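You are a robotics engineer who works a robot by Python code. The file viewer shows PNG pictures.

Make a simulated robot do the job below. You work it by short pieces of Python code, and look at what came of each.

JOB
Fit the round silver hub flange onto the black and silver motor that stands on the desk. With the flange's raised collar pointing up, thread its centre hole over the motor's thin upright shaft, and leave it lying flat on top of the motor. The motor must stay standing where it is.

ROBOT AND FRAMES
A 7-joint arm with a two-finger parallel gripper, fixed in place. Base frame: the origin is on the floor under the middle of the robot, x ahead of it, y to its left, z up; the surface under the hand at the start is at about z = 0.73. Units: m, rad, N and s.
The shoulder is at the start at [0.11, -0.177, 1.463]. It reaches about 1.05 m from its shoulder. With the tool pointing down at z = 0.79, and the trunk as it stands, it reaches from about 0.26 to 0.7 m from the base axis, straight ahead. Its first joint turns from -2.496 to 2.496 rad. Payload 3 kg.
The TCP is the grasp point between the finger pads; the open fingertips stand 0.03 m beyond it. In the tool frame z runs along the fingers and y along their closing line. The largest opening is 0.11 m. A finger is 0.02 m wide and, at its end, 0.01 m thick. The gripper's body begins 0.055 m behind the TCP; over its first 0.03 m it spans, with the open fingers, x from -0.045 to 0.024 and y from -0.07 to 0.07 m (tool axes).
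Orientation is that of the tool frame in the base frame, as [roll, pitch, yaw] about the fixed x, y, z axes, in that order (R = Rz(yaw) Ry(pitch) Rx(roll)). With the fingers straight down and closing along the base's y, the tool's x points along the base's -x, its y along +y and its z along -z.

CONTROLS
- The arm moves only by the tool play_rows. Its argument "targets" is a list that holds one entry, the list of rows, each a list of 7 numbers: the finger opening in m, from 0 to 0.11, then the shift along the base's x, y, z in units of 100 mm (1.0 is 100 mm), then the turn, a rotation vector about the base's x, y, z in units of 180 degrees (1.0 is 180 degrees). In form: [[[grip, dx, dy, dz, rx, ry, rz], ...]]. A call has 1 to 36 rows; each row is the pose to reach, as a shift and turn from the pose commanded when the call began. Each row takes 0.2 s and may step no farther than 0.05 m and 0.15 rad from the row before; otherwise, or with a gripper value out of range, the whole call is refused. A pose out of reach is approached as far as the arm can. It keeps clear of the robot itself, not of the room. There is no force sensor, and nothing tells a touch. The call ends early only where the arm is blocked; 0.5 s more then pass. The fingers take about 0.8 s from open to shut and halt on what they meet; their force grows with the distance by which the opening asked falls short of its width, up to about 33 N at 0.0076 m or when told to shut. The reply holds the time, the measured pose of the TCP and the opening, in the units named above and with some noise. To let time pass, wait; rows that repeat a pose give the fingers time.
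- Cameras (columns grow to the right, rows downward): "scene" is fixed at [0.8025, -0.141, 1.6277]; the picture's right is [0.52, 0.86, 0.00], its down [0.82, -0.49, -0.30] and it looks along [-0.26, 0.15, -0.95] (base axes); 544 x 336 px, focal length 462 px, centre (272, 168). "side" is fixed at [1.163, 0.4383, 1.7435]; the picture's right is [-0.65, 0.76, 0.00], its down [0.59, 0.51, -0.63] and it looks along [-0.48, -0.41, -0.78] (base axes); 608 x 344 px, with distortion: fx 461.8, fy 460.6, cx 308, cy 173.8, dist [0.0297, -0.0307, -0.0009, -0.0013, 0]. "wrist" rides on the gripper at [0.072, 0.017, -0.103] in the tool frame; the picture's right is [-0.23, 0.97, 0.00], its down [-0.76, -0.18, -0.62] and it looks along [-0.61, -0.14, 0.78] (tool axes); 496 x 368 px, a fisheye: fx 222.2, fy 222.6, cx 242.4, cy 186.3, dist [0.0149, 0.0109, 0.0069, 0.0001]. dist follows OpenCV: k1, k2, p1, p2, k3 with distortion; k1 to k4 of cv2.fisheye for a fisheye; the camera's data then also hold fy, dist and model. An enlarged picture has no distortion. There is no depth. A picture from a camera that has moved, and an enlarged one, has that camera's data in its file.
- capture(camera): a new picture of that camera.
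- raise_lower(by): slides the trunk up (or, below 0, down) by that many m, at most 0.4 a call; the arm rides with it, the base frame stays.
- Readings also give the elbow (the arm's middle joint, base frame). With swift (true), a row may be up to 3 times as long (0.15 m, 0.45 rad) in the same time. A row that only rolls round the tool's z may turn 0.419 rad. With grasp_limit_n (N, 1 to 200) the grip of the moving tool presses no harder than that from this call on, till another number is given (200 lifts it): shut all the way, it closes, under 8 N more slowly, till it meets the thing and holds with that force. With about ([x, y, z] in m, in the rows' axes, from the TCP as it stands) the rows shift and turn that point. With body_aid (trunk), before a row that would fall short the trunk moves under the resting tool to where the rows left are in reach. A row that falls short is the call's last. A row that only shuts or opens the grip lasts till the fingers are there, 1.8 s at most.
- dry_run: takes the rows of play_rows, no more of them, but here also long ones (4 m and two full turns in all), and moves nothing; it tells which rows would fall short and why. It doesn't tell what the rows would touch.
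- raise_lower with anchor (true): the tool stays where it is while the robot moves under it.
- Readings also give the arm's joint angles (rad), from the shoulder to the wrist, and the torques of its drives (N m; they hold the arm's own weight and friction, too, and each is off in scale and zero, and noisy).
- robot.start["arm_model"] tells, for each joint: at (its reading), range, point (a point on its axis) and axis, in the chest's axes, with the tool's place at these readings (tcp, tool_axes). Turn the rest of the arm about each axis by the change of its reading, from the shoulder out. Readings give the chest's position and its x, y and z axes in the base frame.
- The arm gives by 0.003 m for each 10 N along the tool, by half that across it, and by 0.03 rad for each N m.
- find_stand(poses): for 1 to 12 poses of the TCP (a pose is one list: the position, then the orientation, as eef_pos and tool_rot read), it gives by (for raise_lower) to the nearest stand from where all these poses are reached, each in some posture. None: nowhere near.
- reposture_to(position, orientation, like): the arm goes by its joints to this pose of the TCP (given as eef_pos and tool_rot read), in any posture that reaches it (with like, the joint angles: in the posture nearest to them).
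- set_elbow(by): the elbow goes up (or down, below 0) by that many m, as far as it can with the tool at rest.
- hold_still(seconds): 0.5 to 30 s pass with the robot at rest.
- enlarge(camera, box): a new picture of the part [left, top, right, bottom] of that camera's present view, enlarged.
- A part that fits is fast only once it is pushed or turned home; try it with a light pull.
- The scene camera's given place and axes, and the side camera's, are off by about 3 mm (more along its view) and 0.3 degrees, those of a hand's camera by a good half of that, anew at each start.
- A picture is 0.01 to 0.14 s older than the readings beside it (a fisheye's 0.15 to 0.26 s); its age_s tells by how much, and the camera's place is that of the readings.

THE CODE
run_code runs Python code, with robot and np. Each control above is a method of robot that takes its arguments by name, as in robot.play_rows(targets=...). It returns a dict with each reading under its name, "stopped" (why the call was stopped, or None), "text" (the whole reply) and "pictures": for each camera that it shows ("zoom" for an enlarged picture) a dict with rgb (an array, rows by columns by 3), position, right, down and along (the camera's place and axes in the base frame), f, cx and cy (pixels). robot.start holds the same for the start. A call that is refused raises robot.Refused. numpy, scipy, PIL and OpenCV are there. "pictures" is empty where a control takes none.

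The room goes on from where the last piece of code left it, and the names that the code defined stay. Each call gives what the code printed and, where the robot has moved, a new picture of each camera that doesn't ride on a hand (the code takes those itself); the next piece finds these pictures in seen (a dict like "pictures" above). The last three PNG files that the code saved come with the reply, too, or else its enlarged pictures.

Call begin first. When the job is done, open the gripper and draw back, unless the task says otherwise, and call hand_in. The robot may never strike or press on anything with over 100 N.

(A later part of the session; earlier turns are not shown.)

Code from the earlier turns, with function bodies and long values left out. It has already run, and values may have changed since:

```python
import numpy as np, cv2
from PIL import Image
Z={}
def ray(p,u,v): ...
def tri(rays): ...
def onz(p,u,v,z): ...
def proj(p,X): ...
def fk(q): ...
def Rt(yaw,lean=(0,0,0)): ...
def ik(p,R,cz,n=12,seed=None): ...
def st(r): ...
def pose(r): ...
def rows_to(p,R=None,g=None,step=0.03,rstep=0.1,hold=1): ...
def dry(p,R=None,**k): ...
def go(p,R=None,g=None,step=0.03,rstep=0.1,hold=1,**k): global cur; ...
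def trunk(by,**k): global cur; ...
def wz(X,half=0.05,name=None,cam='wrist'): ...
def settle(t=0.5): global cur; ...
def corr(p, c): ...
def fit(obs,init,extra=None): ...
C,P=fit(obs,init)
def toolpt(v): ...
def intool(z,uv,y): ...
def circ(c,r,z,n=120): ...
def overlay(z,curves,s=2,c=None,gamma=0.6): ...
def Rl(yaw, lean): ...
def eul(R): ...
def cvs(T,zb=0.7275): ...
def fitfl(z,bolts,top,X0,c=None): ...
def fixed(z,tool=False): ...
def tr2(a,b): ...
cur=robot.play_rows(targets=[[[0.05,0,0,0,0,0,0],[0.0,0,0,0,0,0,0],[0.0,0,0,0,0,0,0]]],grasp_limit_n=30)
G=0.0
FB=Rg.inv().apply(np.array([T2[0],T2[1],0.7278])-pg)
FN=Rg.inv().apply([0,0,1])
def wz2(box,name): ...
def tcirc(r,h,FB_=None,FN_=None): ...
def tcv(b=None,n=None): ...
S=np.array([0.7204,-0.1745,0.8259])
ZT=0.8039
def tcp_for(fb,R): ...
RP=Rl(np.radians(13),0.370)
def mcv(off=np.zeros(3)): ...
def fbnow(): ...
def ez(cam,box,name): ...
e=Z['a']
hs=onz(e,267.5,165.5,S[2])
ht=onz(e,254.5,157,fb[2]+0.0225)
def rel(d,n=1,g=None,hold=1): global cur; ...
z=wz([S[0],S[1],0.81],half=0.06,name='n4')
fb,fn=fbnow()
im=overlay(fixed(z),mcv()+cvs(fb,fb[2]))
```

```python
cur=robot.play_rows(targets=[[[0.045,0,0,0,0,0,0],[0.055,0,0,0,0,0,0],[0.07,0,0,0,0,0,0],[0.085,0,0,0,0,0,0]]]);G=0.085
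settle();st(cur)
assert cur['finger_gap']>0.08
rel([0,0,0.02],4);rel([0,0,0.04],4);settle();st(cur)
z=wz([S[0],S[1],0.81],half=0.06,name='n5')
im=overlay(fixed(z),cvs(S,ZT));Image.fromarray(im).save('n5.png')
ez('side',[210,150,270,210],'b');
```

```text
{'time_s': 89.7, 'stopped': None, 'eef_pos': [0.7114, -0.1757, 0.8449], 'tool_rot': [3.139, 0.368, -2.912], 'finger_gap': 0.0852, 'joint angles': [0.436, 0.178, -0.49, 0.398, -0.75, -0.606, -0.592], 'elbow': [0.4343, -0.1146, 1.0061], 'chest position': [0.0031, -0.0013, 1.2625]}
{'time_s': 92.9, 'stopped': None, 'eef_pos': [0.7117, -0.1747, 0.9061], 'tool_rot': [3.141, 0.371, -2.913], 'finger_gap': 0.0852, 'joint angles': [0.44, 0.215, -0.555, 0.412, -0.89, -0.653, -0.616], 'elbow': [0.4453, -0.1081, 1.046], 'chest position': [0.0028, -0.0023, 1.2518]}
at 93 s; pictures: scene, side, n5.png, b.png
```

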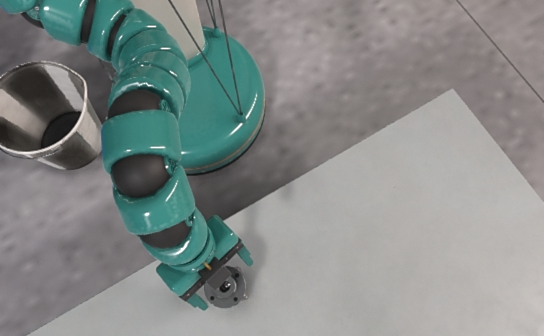

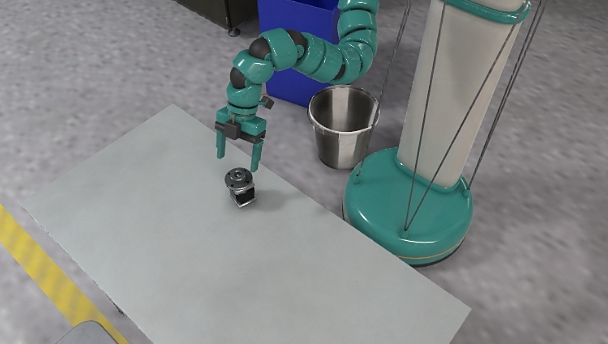

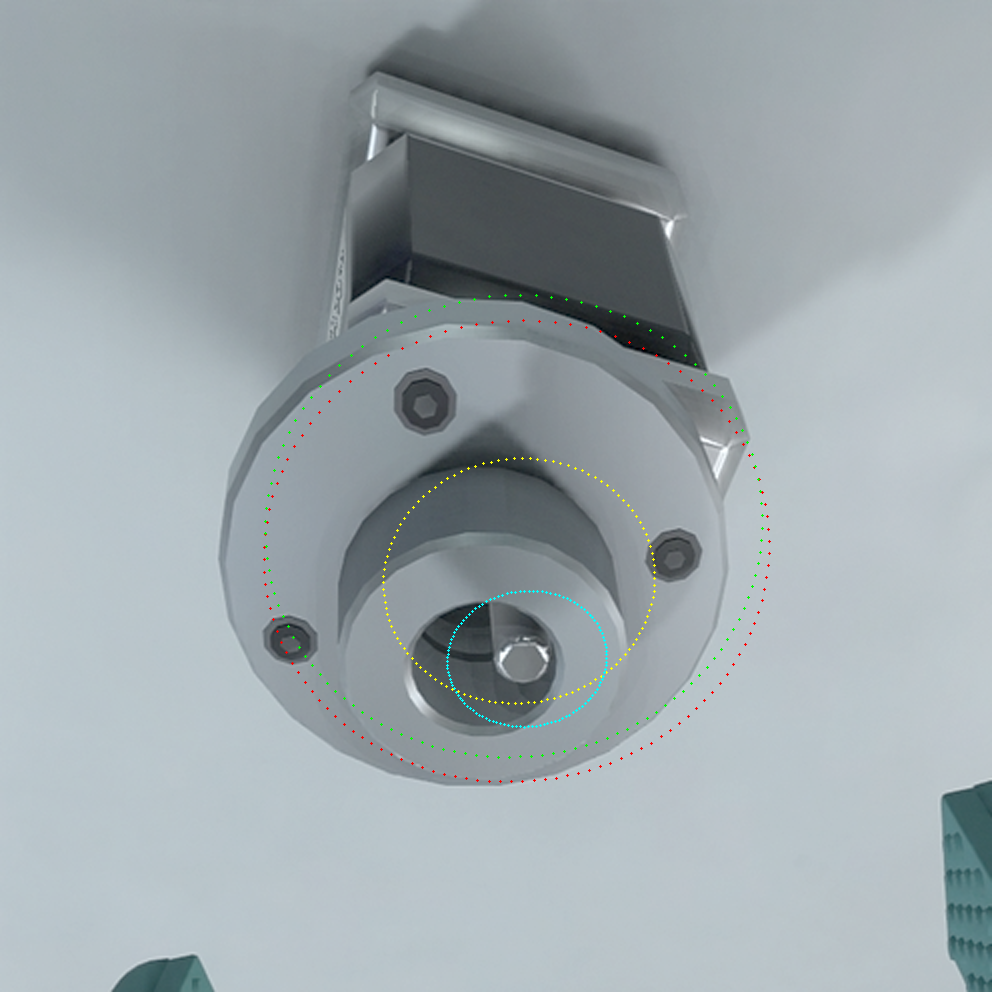

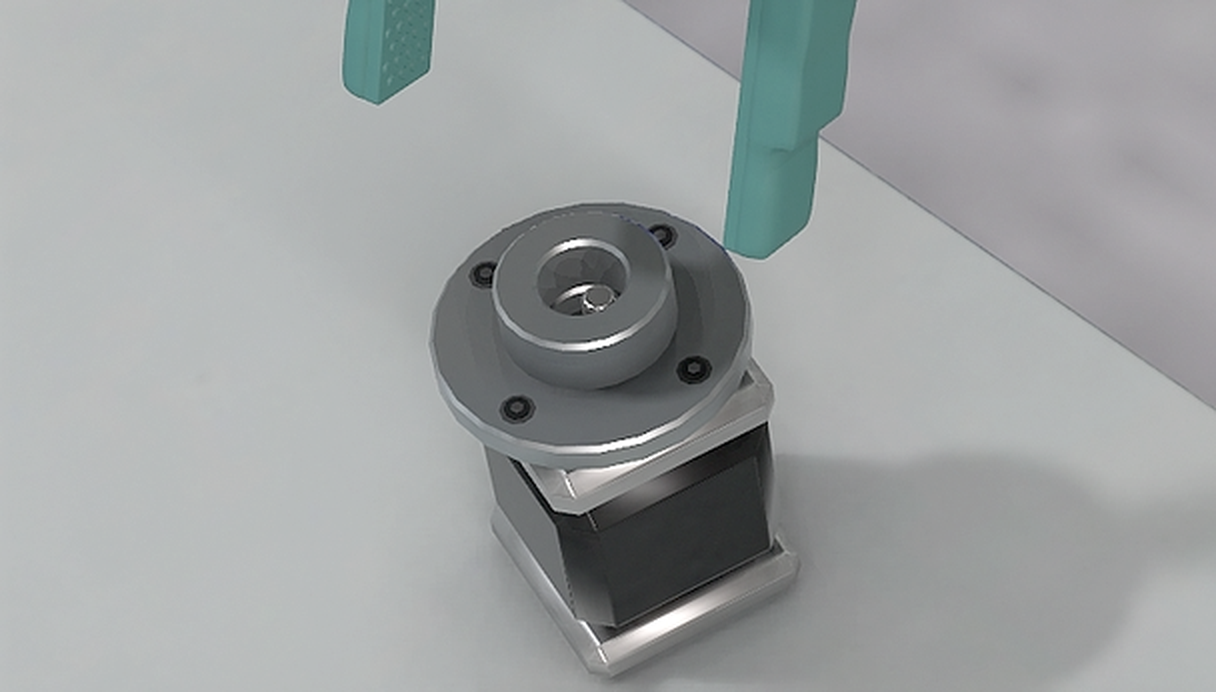

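```python
zz=fixed(Z['n5'])
x,err=fitfl(zz,[(212.3,200.3),(336.8,277.3),(144.3,319.8)],(241.8,333.8),np.array([S[0],S[1],ZT+0.007]));print(x,err)
sh=onz(corr(zz,C),261.3,330.5,x[2]+0.0146);print('shaft',sh,'offset',x[:3]-sh)
off=(x[:3]-sh)[:2]
Fc=S[:2]+off
G=0.07
go(tcp_for([Fc[0],Fc[1],0.8054+0.025],RP),RP,step=0.008);settle();print(fbnow())
go(tcp_for([Fc[0],Fc[1],0.8054+0.010],RP),RP,step=0.004);settle();print(fbnow(),cur['joint torques'])
z=wz([S[0],S[1],0.81],half=0.06,name='n6')
fb,fn=fbnow()
im=overlay(fixed(z),cvs(Fc,ZT));Image.fromarray(im).save('n6.png')
```

```text
[ 0.7205 -0.1805  0.812  -2.944 ] 0.3162394108730382
shaft [ 0.7201 -0.1751  0.8266] offset [ 0.0004 -0.0054 -0.0146]
{'time_s': 94.2, 'stopped': None, 'eef_pos': [0.7117, -0.1827, 0.8715], 'tool_rot': [3.139, 0.369, -2.915], 'finger_gap': 0.0704, 'joint angles': [0.473, 0.194, -0.543, 0.4, -0.843, -0.627, -0.62], 'elbow': [0.4393, -0.1156, 1.0219], 'chest position': [0.0028, -0.0024, 1.2518]}
(array([ 0.7202, -0.179 ,  0.8308]), array([ 0.0016, -0.0027,  1.    ]))
{'time_s': 95.8, 'stopped': None, 'eef_pos': [0.7119, -0.1839, 0.8556], 'tool_rot': [3.139, 0.369, -2.913], 'finger_gap': 0.0704, 'joint angles': [0.485, 0.185, -0.538, 0.394, -0.826, -0.613, -0.621], 'elbow': [0.4363, -0.1173, 1.0132], 'chest position': [0.0028, -0.0024, 1.2518]}
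(array([ 0.7205, -0.1819,  0.8152]), array([ 0.0016, -0.0027,  1.    ])) [0.64, 13.3, -6.01, 1.49, 0.44, 0.25, -0.03]
at 96 s; pictures: scene, side, n6.png
```

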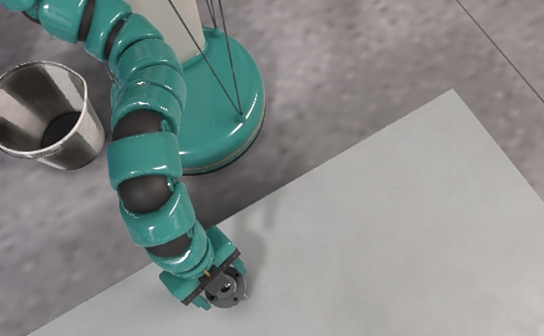

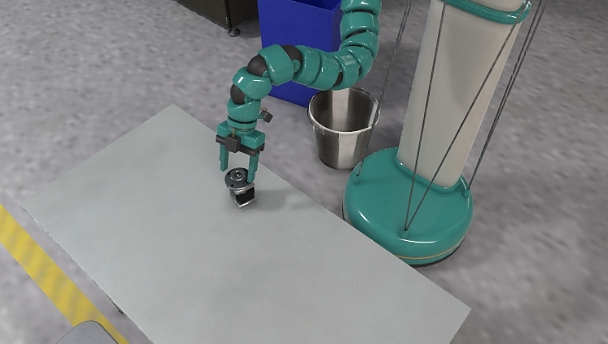

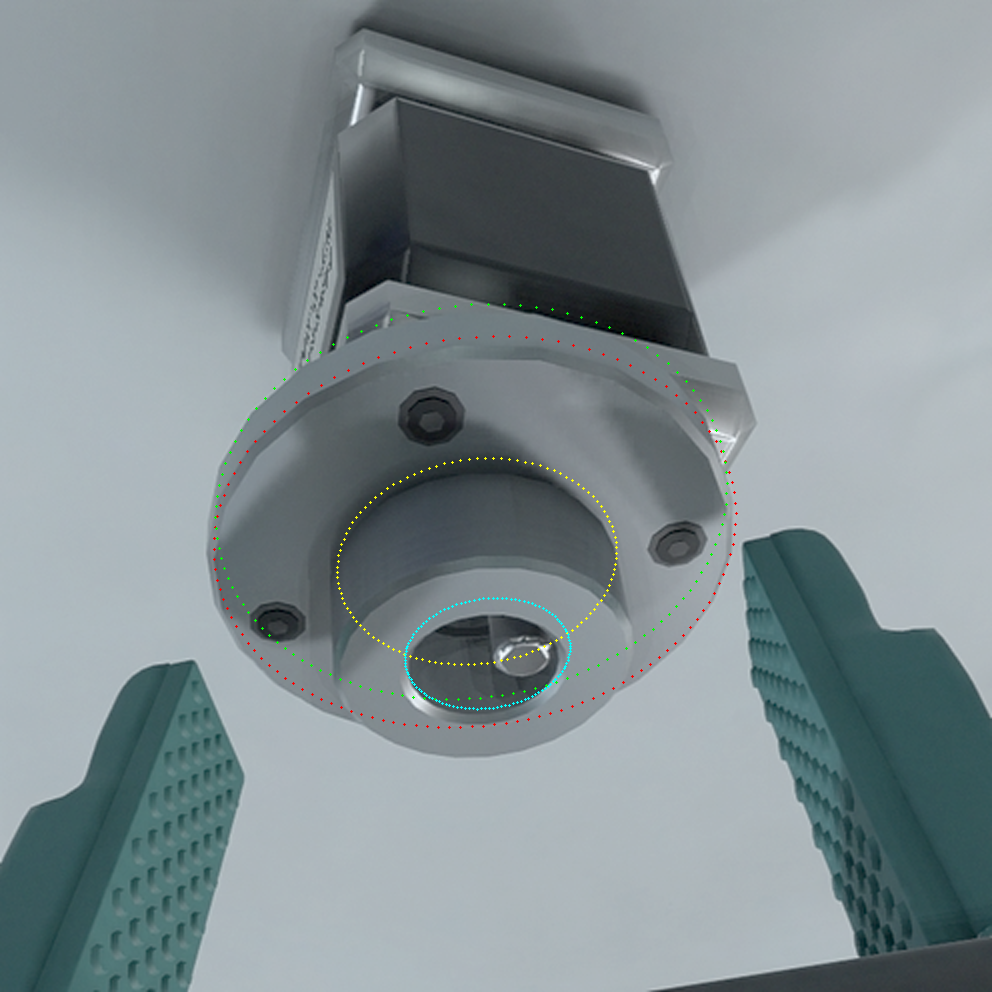

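```python
x,err=fitfl(fixed(Z['n6']),[(215.5,208),(338.3,271.5),(138.5,311)],(242,334),np.array([Fc[0],Fc[1],ZT+0.007]));print(x,err)
fb,fn=fbnow();d=x[:3]-[0,0,0.0075]-fb;print('flange bottom - held point',d)
rel([d[0],d[1],d[2]+0.0035],3);settle();print(fbnow(),cur['joint torques'])
z=wz([S[0],S[1],0.81],half=0.06,name='n7')
Image.fromarray(overlay(fixed(z),cvs(x,x[2]-0.0072))).save('n7.png')
```

```text
[ 0.721  -0.1806  0.813  -2.9419] 0.5997932232539256
flange bottom - held point [ 0.0005  0.0013 -0.0097]
(array([ 0.7221, -0.1796,  0.8082]), array([ 0.0016, -0.0027,  1.    ])) [0.65, 13.31, -5.91, 1.9, 0.51, 0.12, -0.01]
at 98 s; pictures: scene, side, n7.png
```

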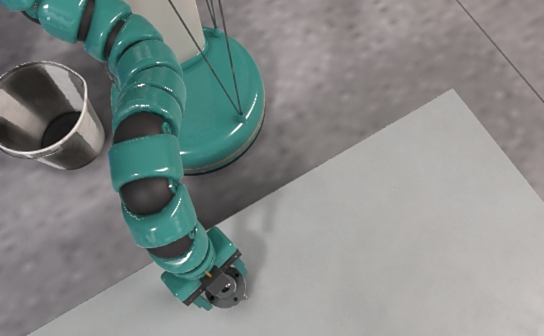

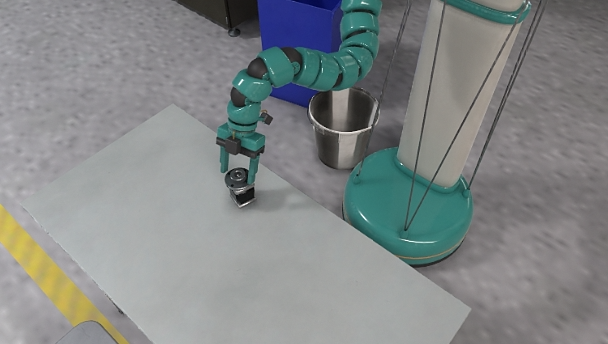

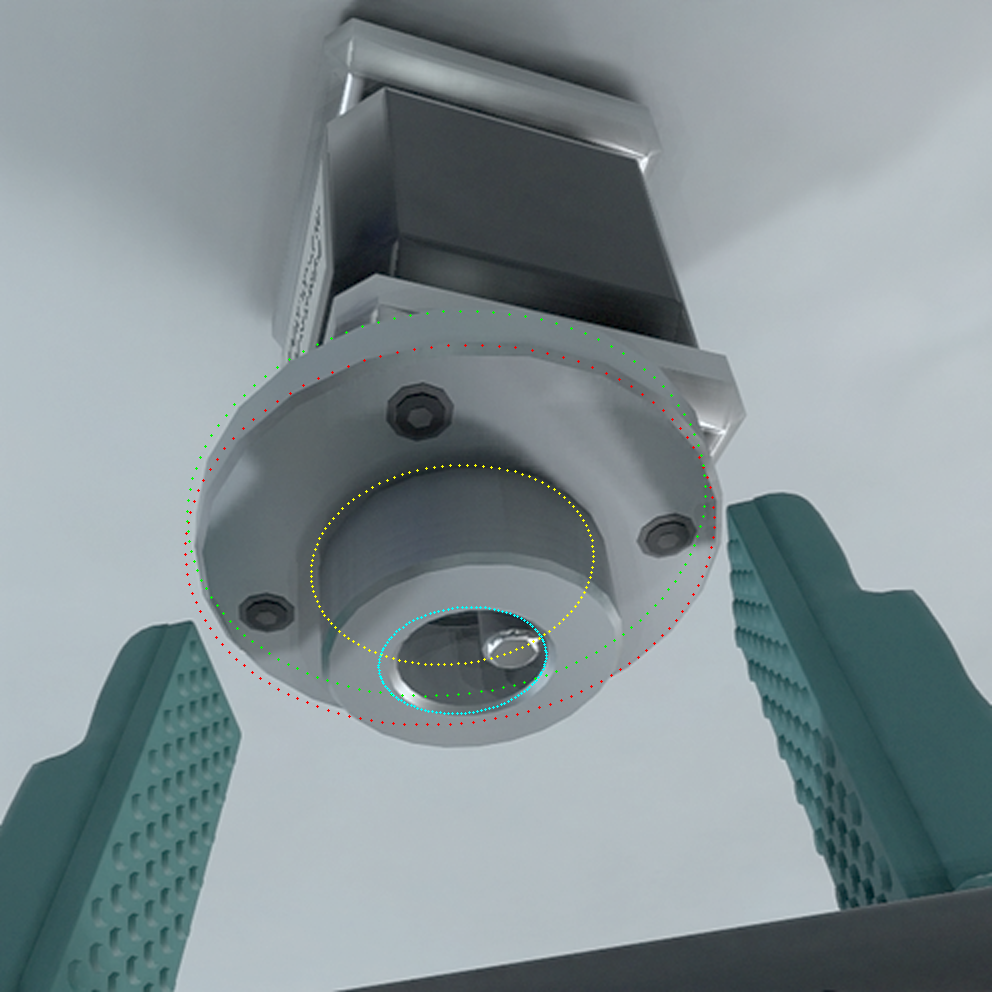

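```python
cur=robot.play_rows(targets=[[[0.055,0,0,0,0,0,0],[0.045,0,0,0,0,0,0],[0.0,0,0,0,0,0,0],[0.0,0,0,0,0,0,0]]],grasp_limit_n=20);G=0.0
settle();st(cur);print(fbnow(),cur['joint torques'])
rel([0,0,0.003],2);settle();print(fbnow(),cur['joint torques'])
rel([-0.0004,0.0050,0],4);settle();print(fbnow(),cur['joint torques'])
z=wz([S[0],S[1],0.81],half=0.06,name='n8')
Image.fromarray(overlay(fixed(z),[])).save('n8.png')
ez('scene',[198,255,258,315],'a');
```

```text
{'time_s': 100.6, 'stopped': None, 'eef_pos': [0.7136, -0.1812, 0.8494], 'tool_rot': [3.14, 0.367, -2.917], 'finger_gap': 0.0392, 'joint angles': [0.487, 0.183, -0.532, 0.389, -0.819, -0.607, -0.604], 'elbow': [0.438, -0.1154, 1.0116], 'chest position': [0.0027, -0.0022, 1.2518]}
(array([ 0.722 , -0.1795,  0.8083]), array([ 0.0034, -0.0013,  1.    ])) [0.94, 14.26, -5.02, 3.24, 0.17, 0.65, -0.05]
(array([ 0.7205, -0.18  ,  0.8103]), array([0.0054, 0.0032, 1.    ])) [0.8, 18.81, -6.92, 5.16, 0.51, 1.43, -0.04]
(array([ 0.7214, -0.1755,  0.8103]), array([0.0054, 0.0032, 1.    ])) [0.47, 18.27, -7.5, 4.76, 0.68, 1.29, -0.05]
at 104 s; pictures: scene, side, n8.png, a.png
```

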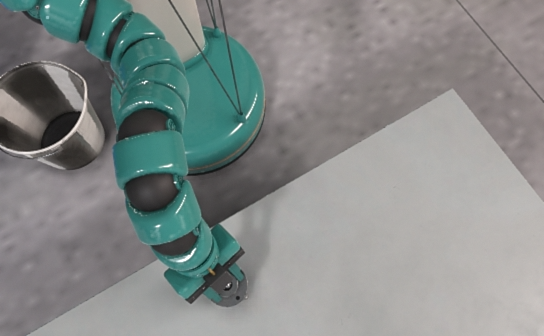

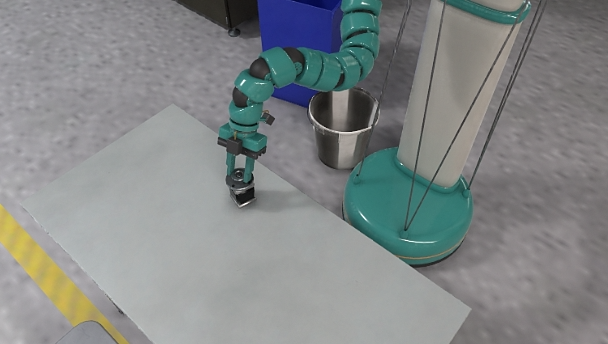

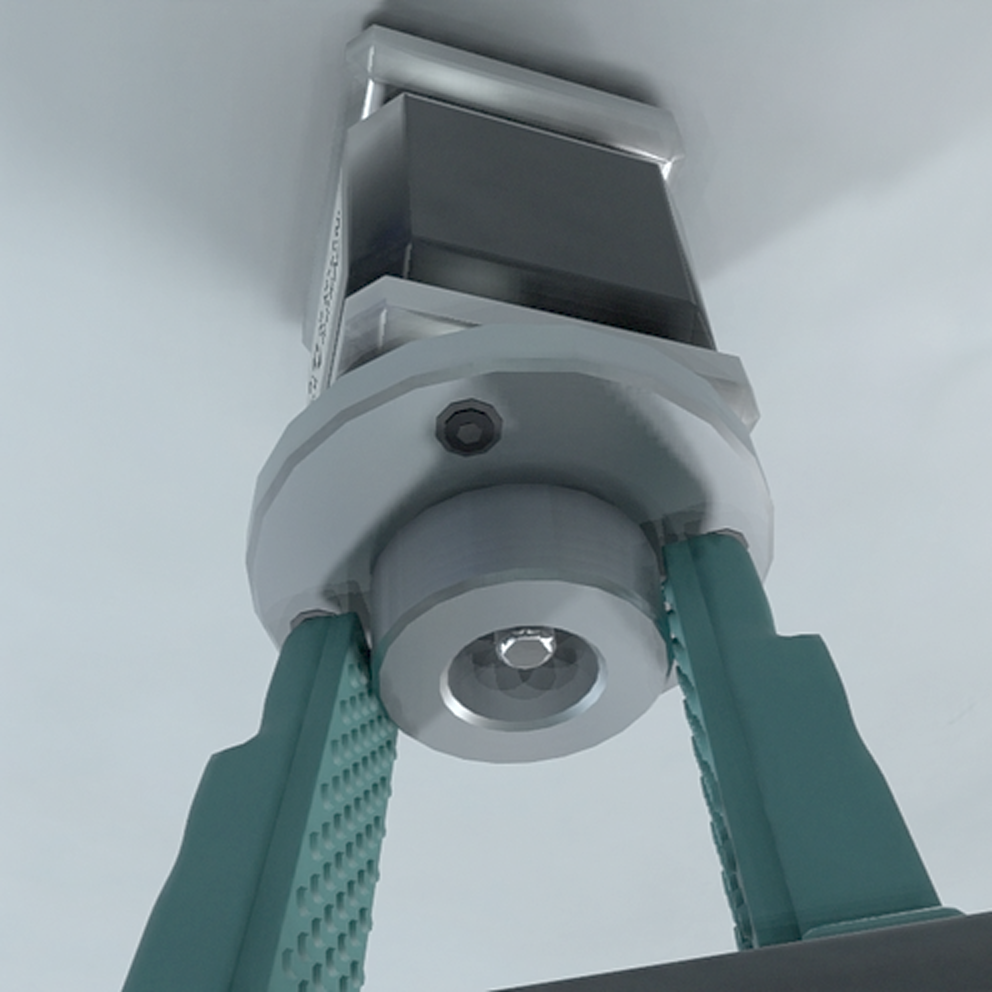

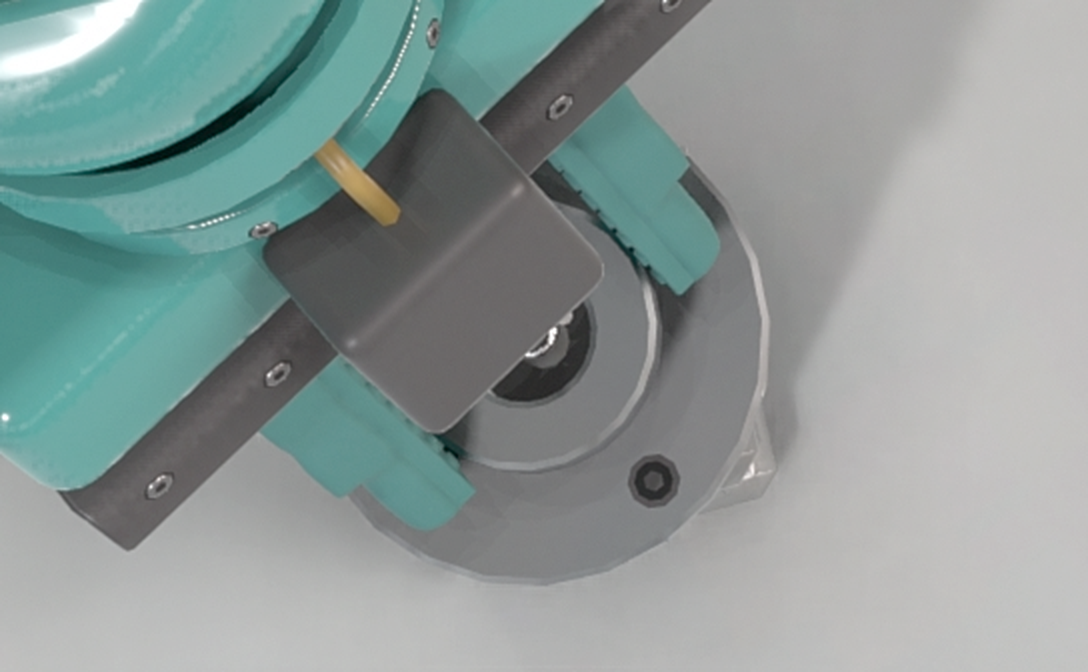

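```python
rel([-0.0012,0.0003,-0.001],1);settle();print(fbnow(),cur['joint torques'])
for i in range(4):
    rel([0,0,-0.001],1);settle();print(fbnow(),cur['joint torques'])
    tq=cur['joint torques']
    if tq[5]<0.8 or tq[1]<16: break
z=wz([S[0],S[1],0.81],half=0.06,name='n9')
Image.fromarray(overlay(fixed(z),[])).save('n9.png')
```

```text
(array([ 0.7197, -0.1756,  0.809 ]), array([0.0054, 0.0032, 1.    ])) [0.7, 18.43, -7.48, 4.74, 0.68, 1.45, 0.06]
(array([ 0.7197, -0.1755,  0.809 ]), array([0.0054, 0.0032, 1.    ])) [0.52, 18.69, -7.41, 4.62, 0.67, 1.38, -0.02]
(array([ 0.7204, -0.1747,  0.808 ]), array([0.0054, 0.0032, 1.    ])) [0.76, 18.93, -7.59, 4.69, 0.7, 1.29, 0.03]
(array([ 0.7201, -0.1748,  0.8083]), array([0.0058, 0.0013, 1.    ])) [0.48, 16.13, -6.98, 3.42, 0.59, 0.73, -0.04]
at 108 s; pictures: scene, side, n9.png
```

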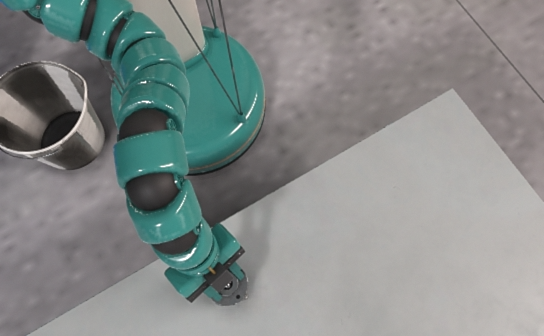

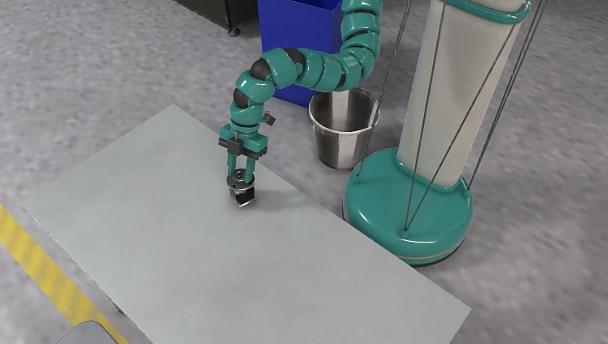

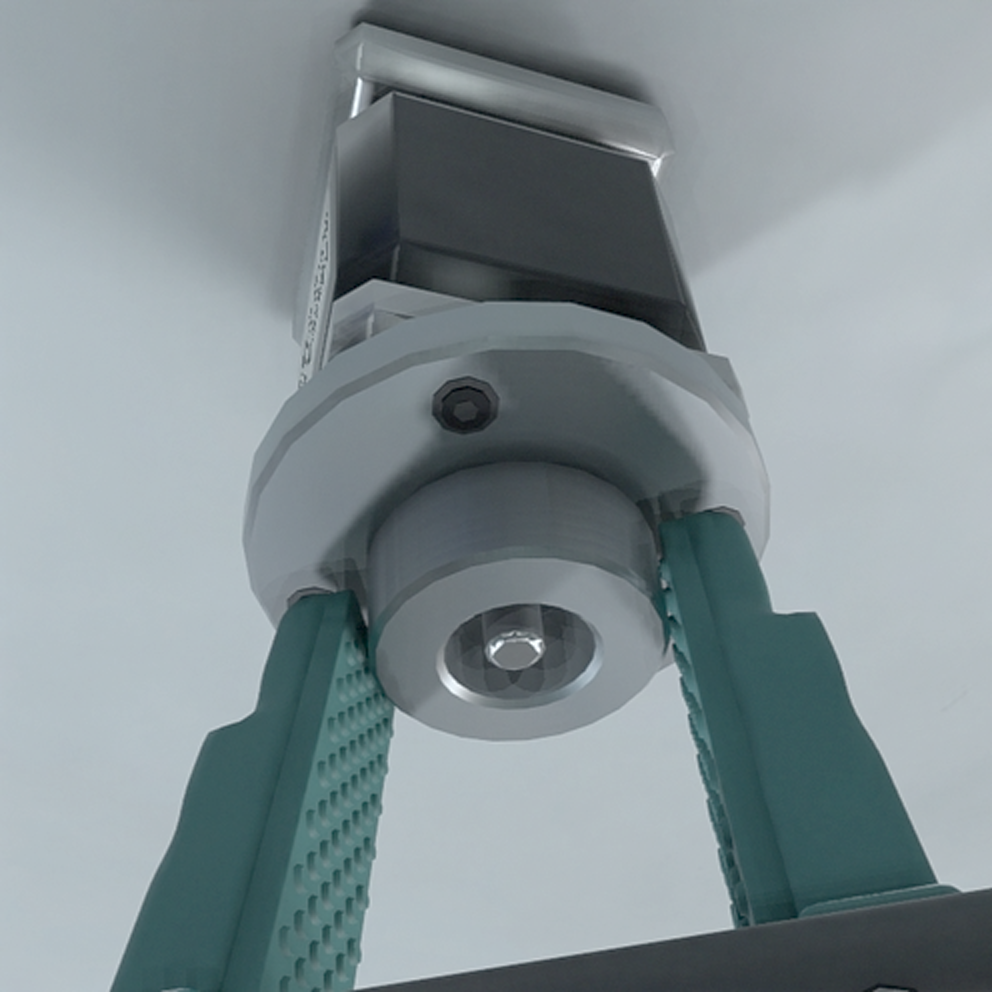

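```python
cur=robot.play_rows(targets=[[[0.044,0,0,0,0,0,0],[0.05,0,0,0,0,0,0],[0.056,0,0,0,0,0,0]]]);G=0.056
settle();st(cur)
assert cur['finger_gap']>0.053
rel([0,0,0.02],4);rel([0,0,0.035],4);G=0.11;rel([0,0,0],1);settle();st(cur)
z=wz([S[0],S[1],0.81],half=0.06,name='n10')
Image.fromarray(overlay(fixed(z),[])).save('n10.png')
trunk(0.12);settle()
dry(np.array(cur['eef_pos'])+[-0.02,0.16,0])
```

```text
{'time_s': 110.1, 'stopped': None, 'eef_pos': [0.7115, -0.1768, 0.8489], 'tool_rot': [-3.137, 0.368, -2.916], 'finger_gap': 0.0563, 'joint angles': [0.468, 0.182, -0.532, 0.393, -0.827, -0.606, -0.599], 'elbow': [0.4314, -0.1118, 1.0108], 'chest position': [0.0027, -0.0023, 1.2518]}
{'time_s': 114.2, 'stopped': None, 'eef_pos': [0.7118, -0.1774, 0.9024], 'tool_rot': [3.141, 0.364, -2.916], 'finger_gap': 0.1098, 'joint angles': [0.415, 0.215, -0.531, 0.417, -0.862, -0.656, -0.611], 'elbow': [0.4476, -0.106, 1.0394], 'chest position': [0.0028, -0.0023, 1.2518]}
{'time_s': 117.1, 'stopped': None, 'eef_pos': [0.7113, -0.1776, 1.0222], 'tool_rot': [3.141, 0.364, -2.916], 'finger_gap': 0.1098, 'joint angles': [0.428, 0.213, -0.541, 0.414, -0.874, -0.653, -0.613], 'elbow': [0.4434, -0.1071, 1.1602], 'chest position': [0.0024, -0.002, 1.3709]}
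every row is in reach
at 118 s; pictures: scene, side, n10.png
```

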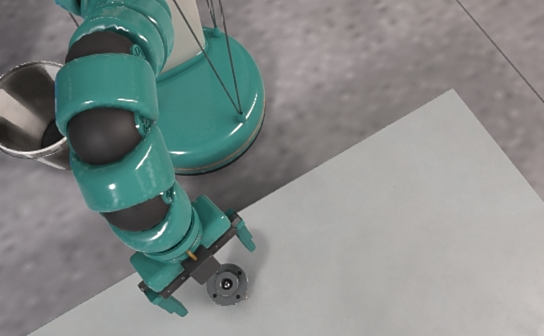

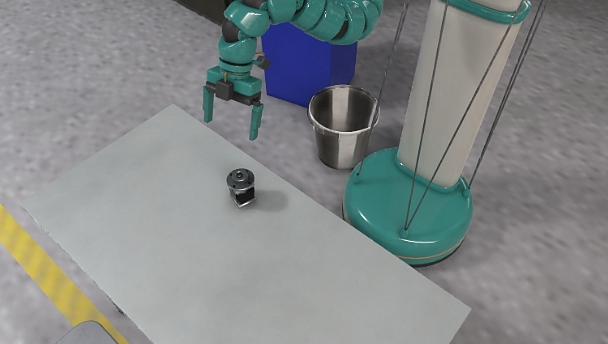

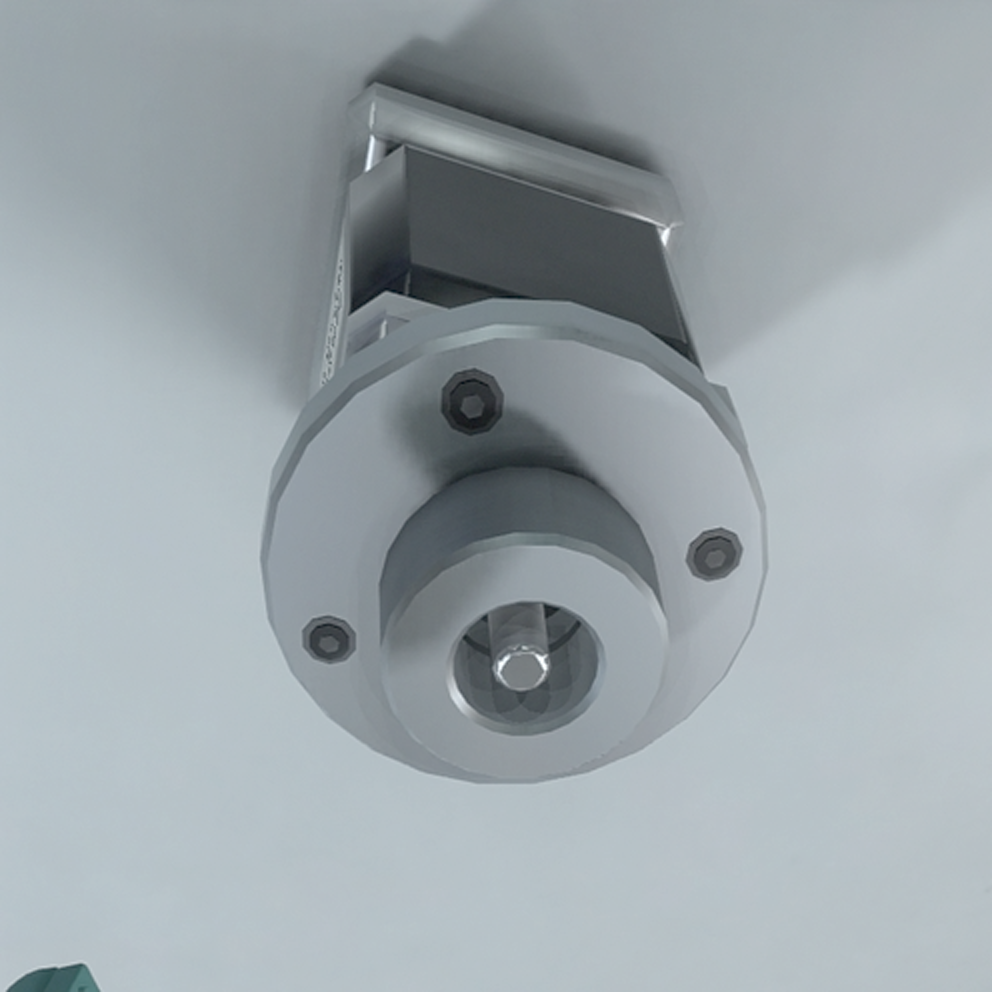

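```python
go(np.array(cur['eef_pos'])+[-0.02,0.16,0]);settle(3.0)
x,err=fitfl(fixed(Z['n10']),[(236,201),(357.3,277),(164,319.5)],(263,334),np.array([S[0],S[1],ZT+0.007]));print('bolt plane',x,err,'motor top',ZT,'shaft',S)
a=robot.enlarge(camera='scene',box=[198,255,258,315])['pictures']['zoom']['rgb']
b=robot.enlarge(camera='side',box=[212,160,272,220])['pictures']['zoom']['rgb']
Image.fromarray(np.hstack([Z['sm']['rgb'],a])).save('a.png');Image.fromarray(np.hstack([Z['dm']['rgb'],b])).save('b.png')
```

```text
{'time_s': 119.4, 'stopped': None, 'eef_pos': [0.6913, -0.0162, 1.0244], 'tool_rot': [-3.141, 0.364, -2.916], 'finger_gap': 0.1098, 'joint angles': [0.138, 0.22, -0.572, 0.403, -1.025, -0.634, -0.339], 'elbow': [0.404, -0.0022, 1.1624], 'chest position': [0.003, 0.0003, 1.361]}
bolt plane [ 0.7196 -0.1751  0.8113 -2.943 ] 0.606398935406105 motor top 0.8039 shaft [ 0.7204 -0.1745  0.8259]
at 122 s; pictures: scene, side, a.png, b.png
```

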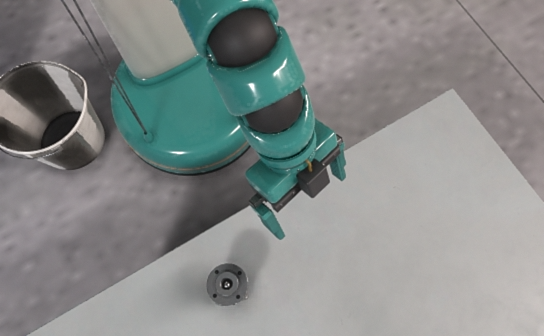

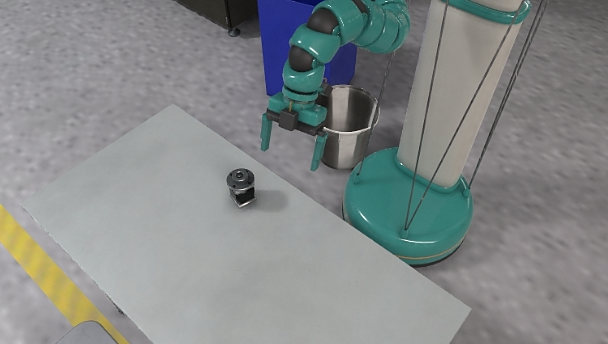

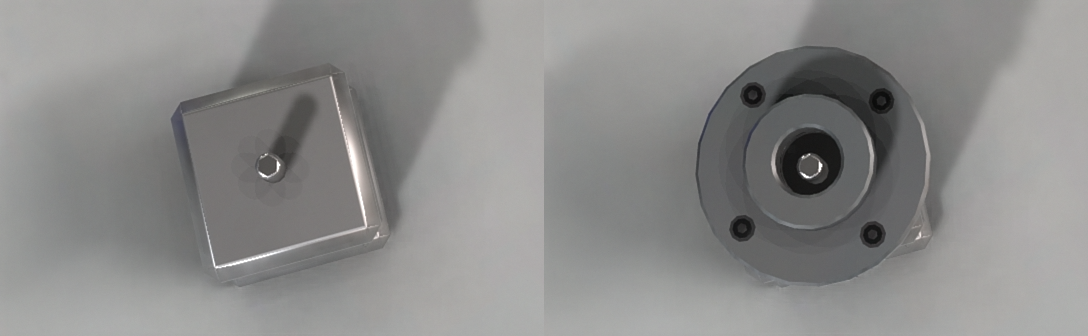

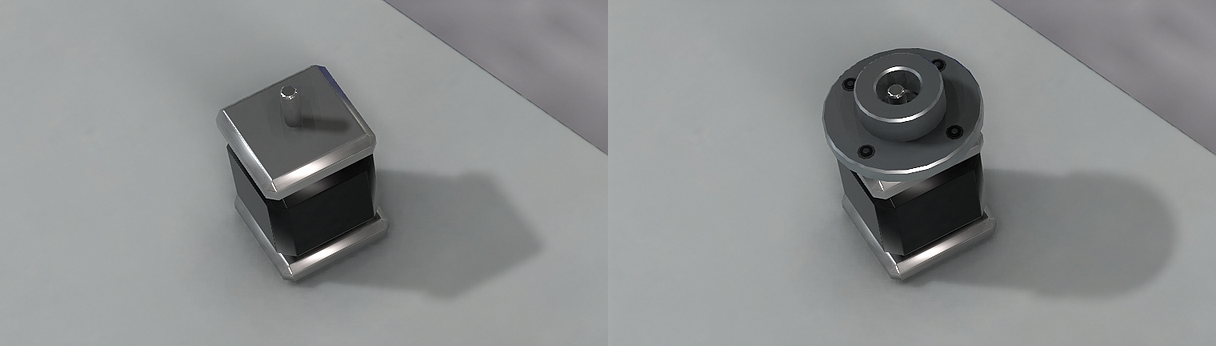

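Request:
hand_in()

```text
Handed in.
```

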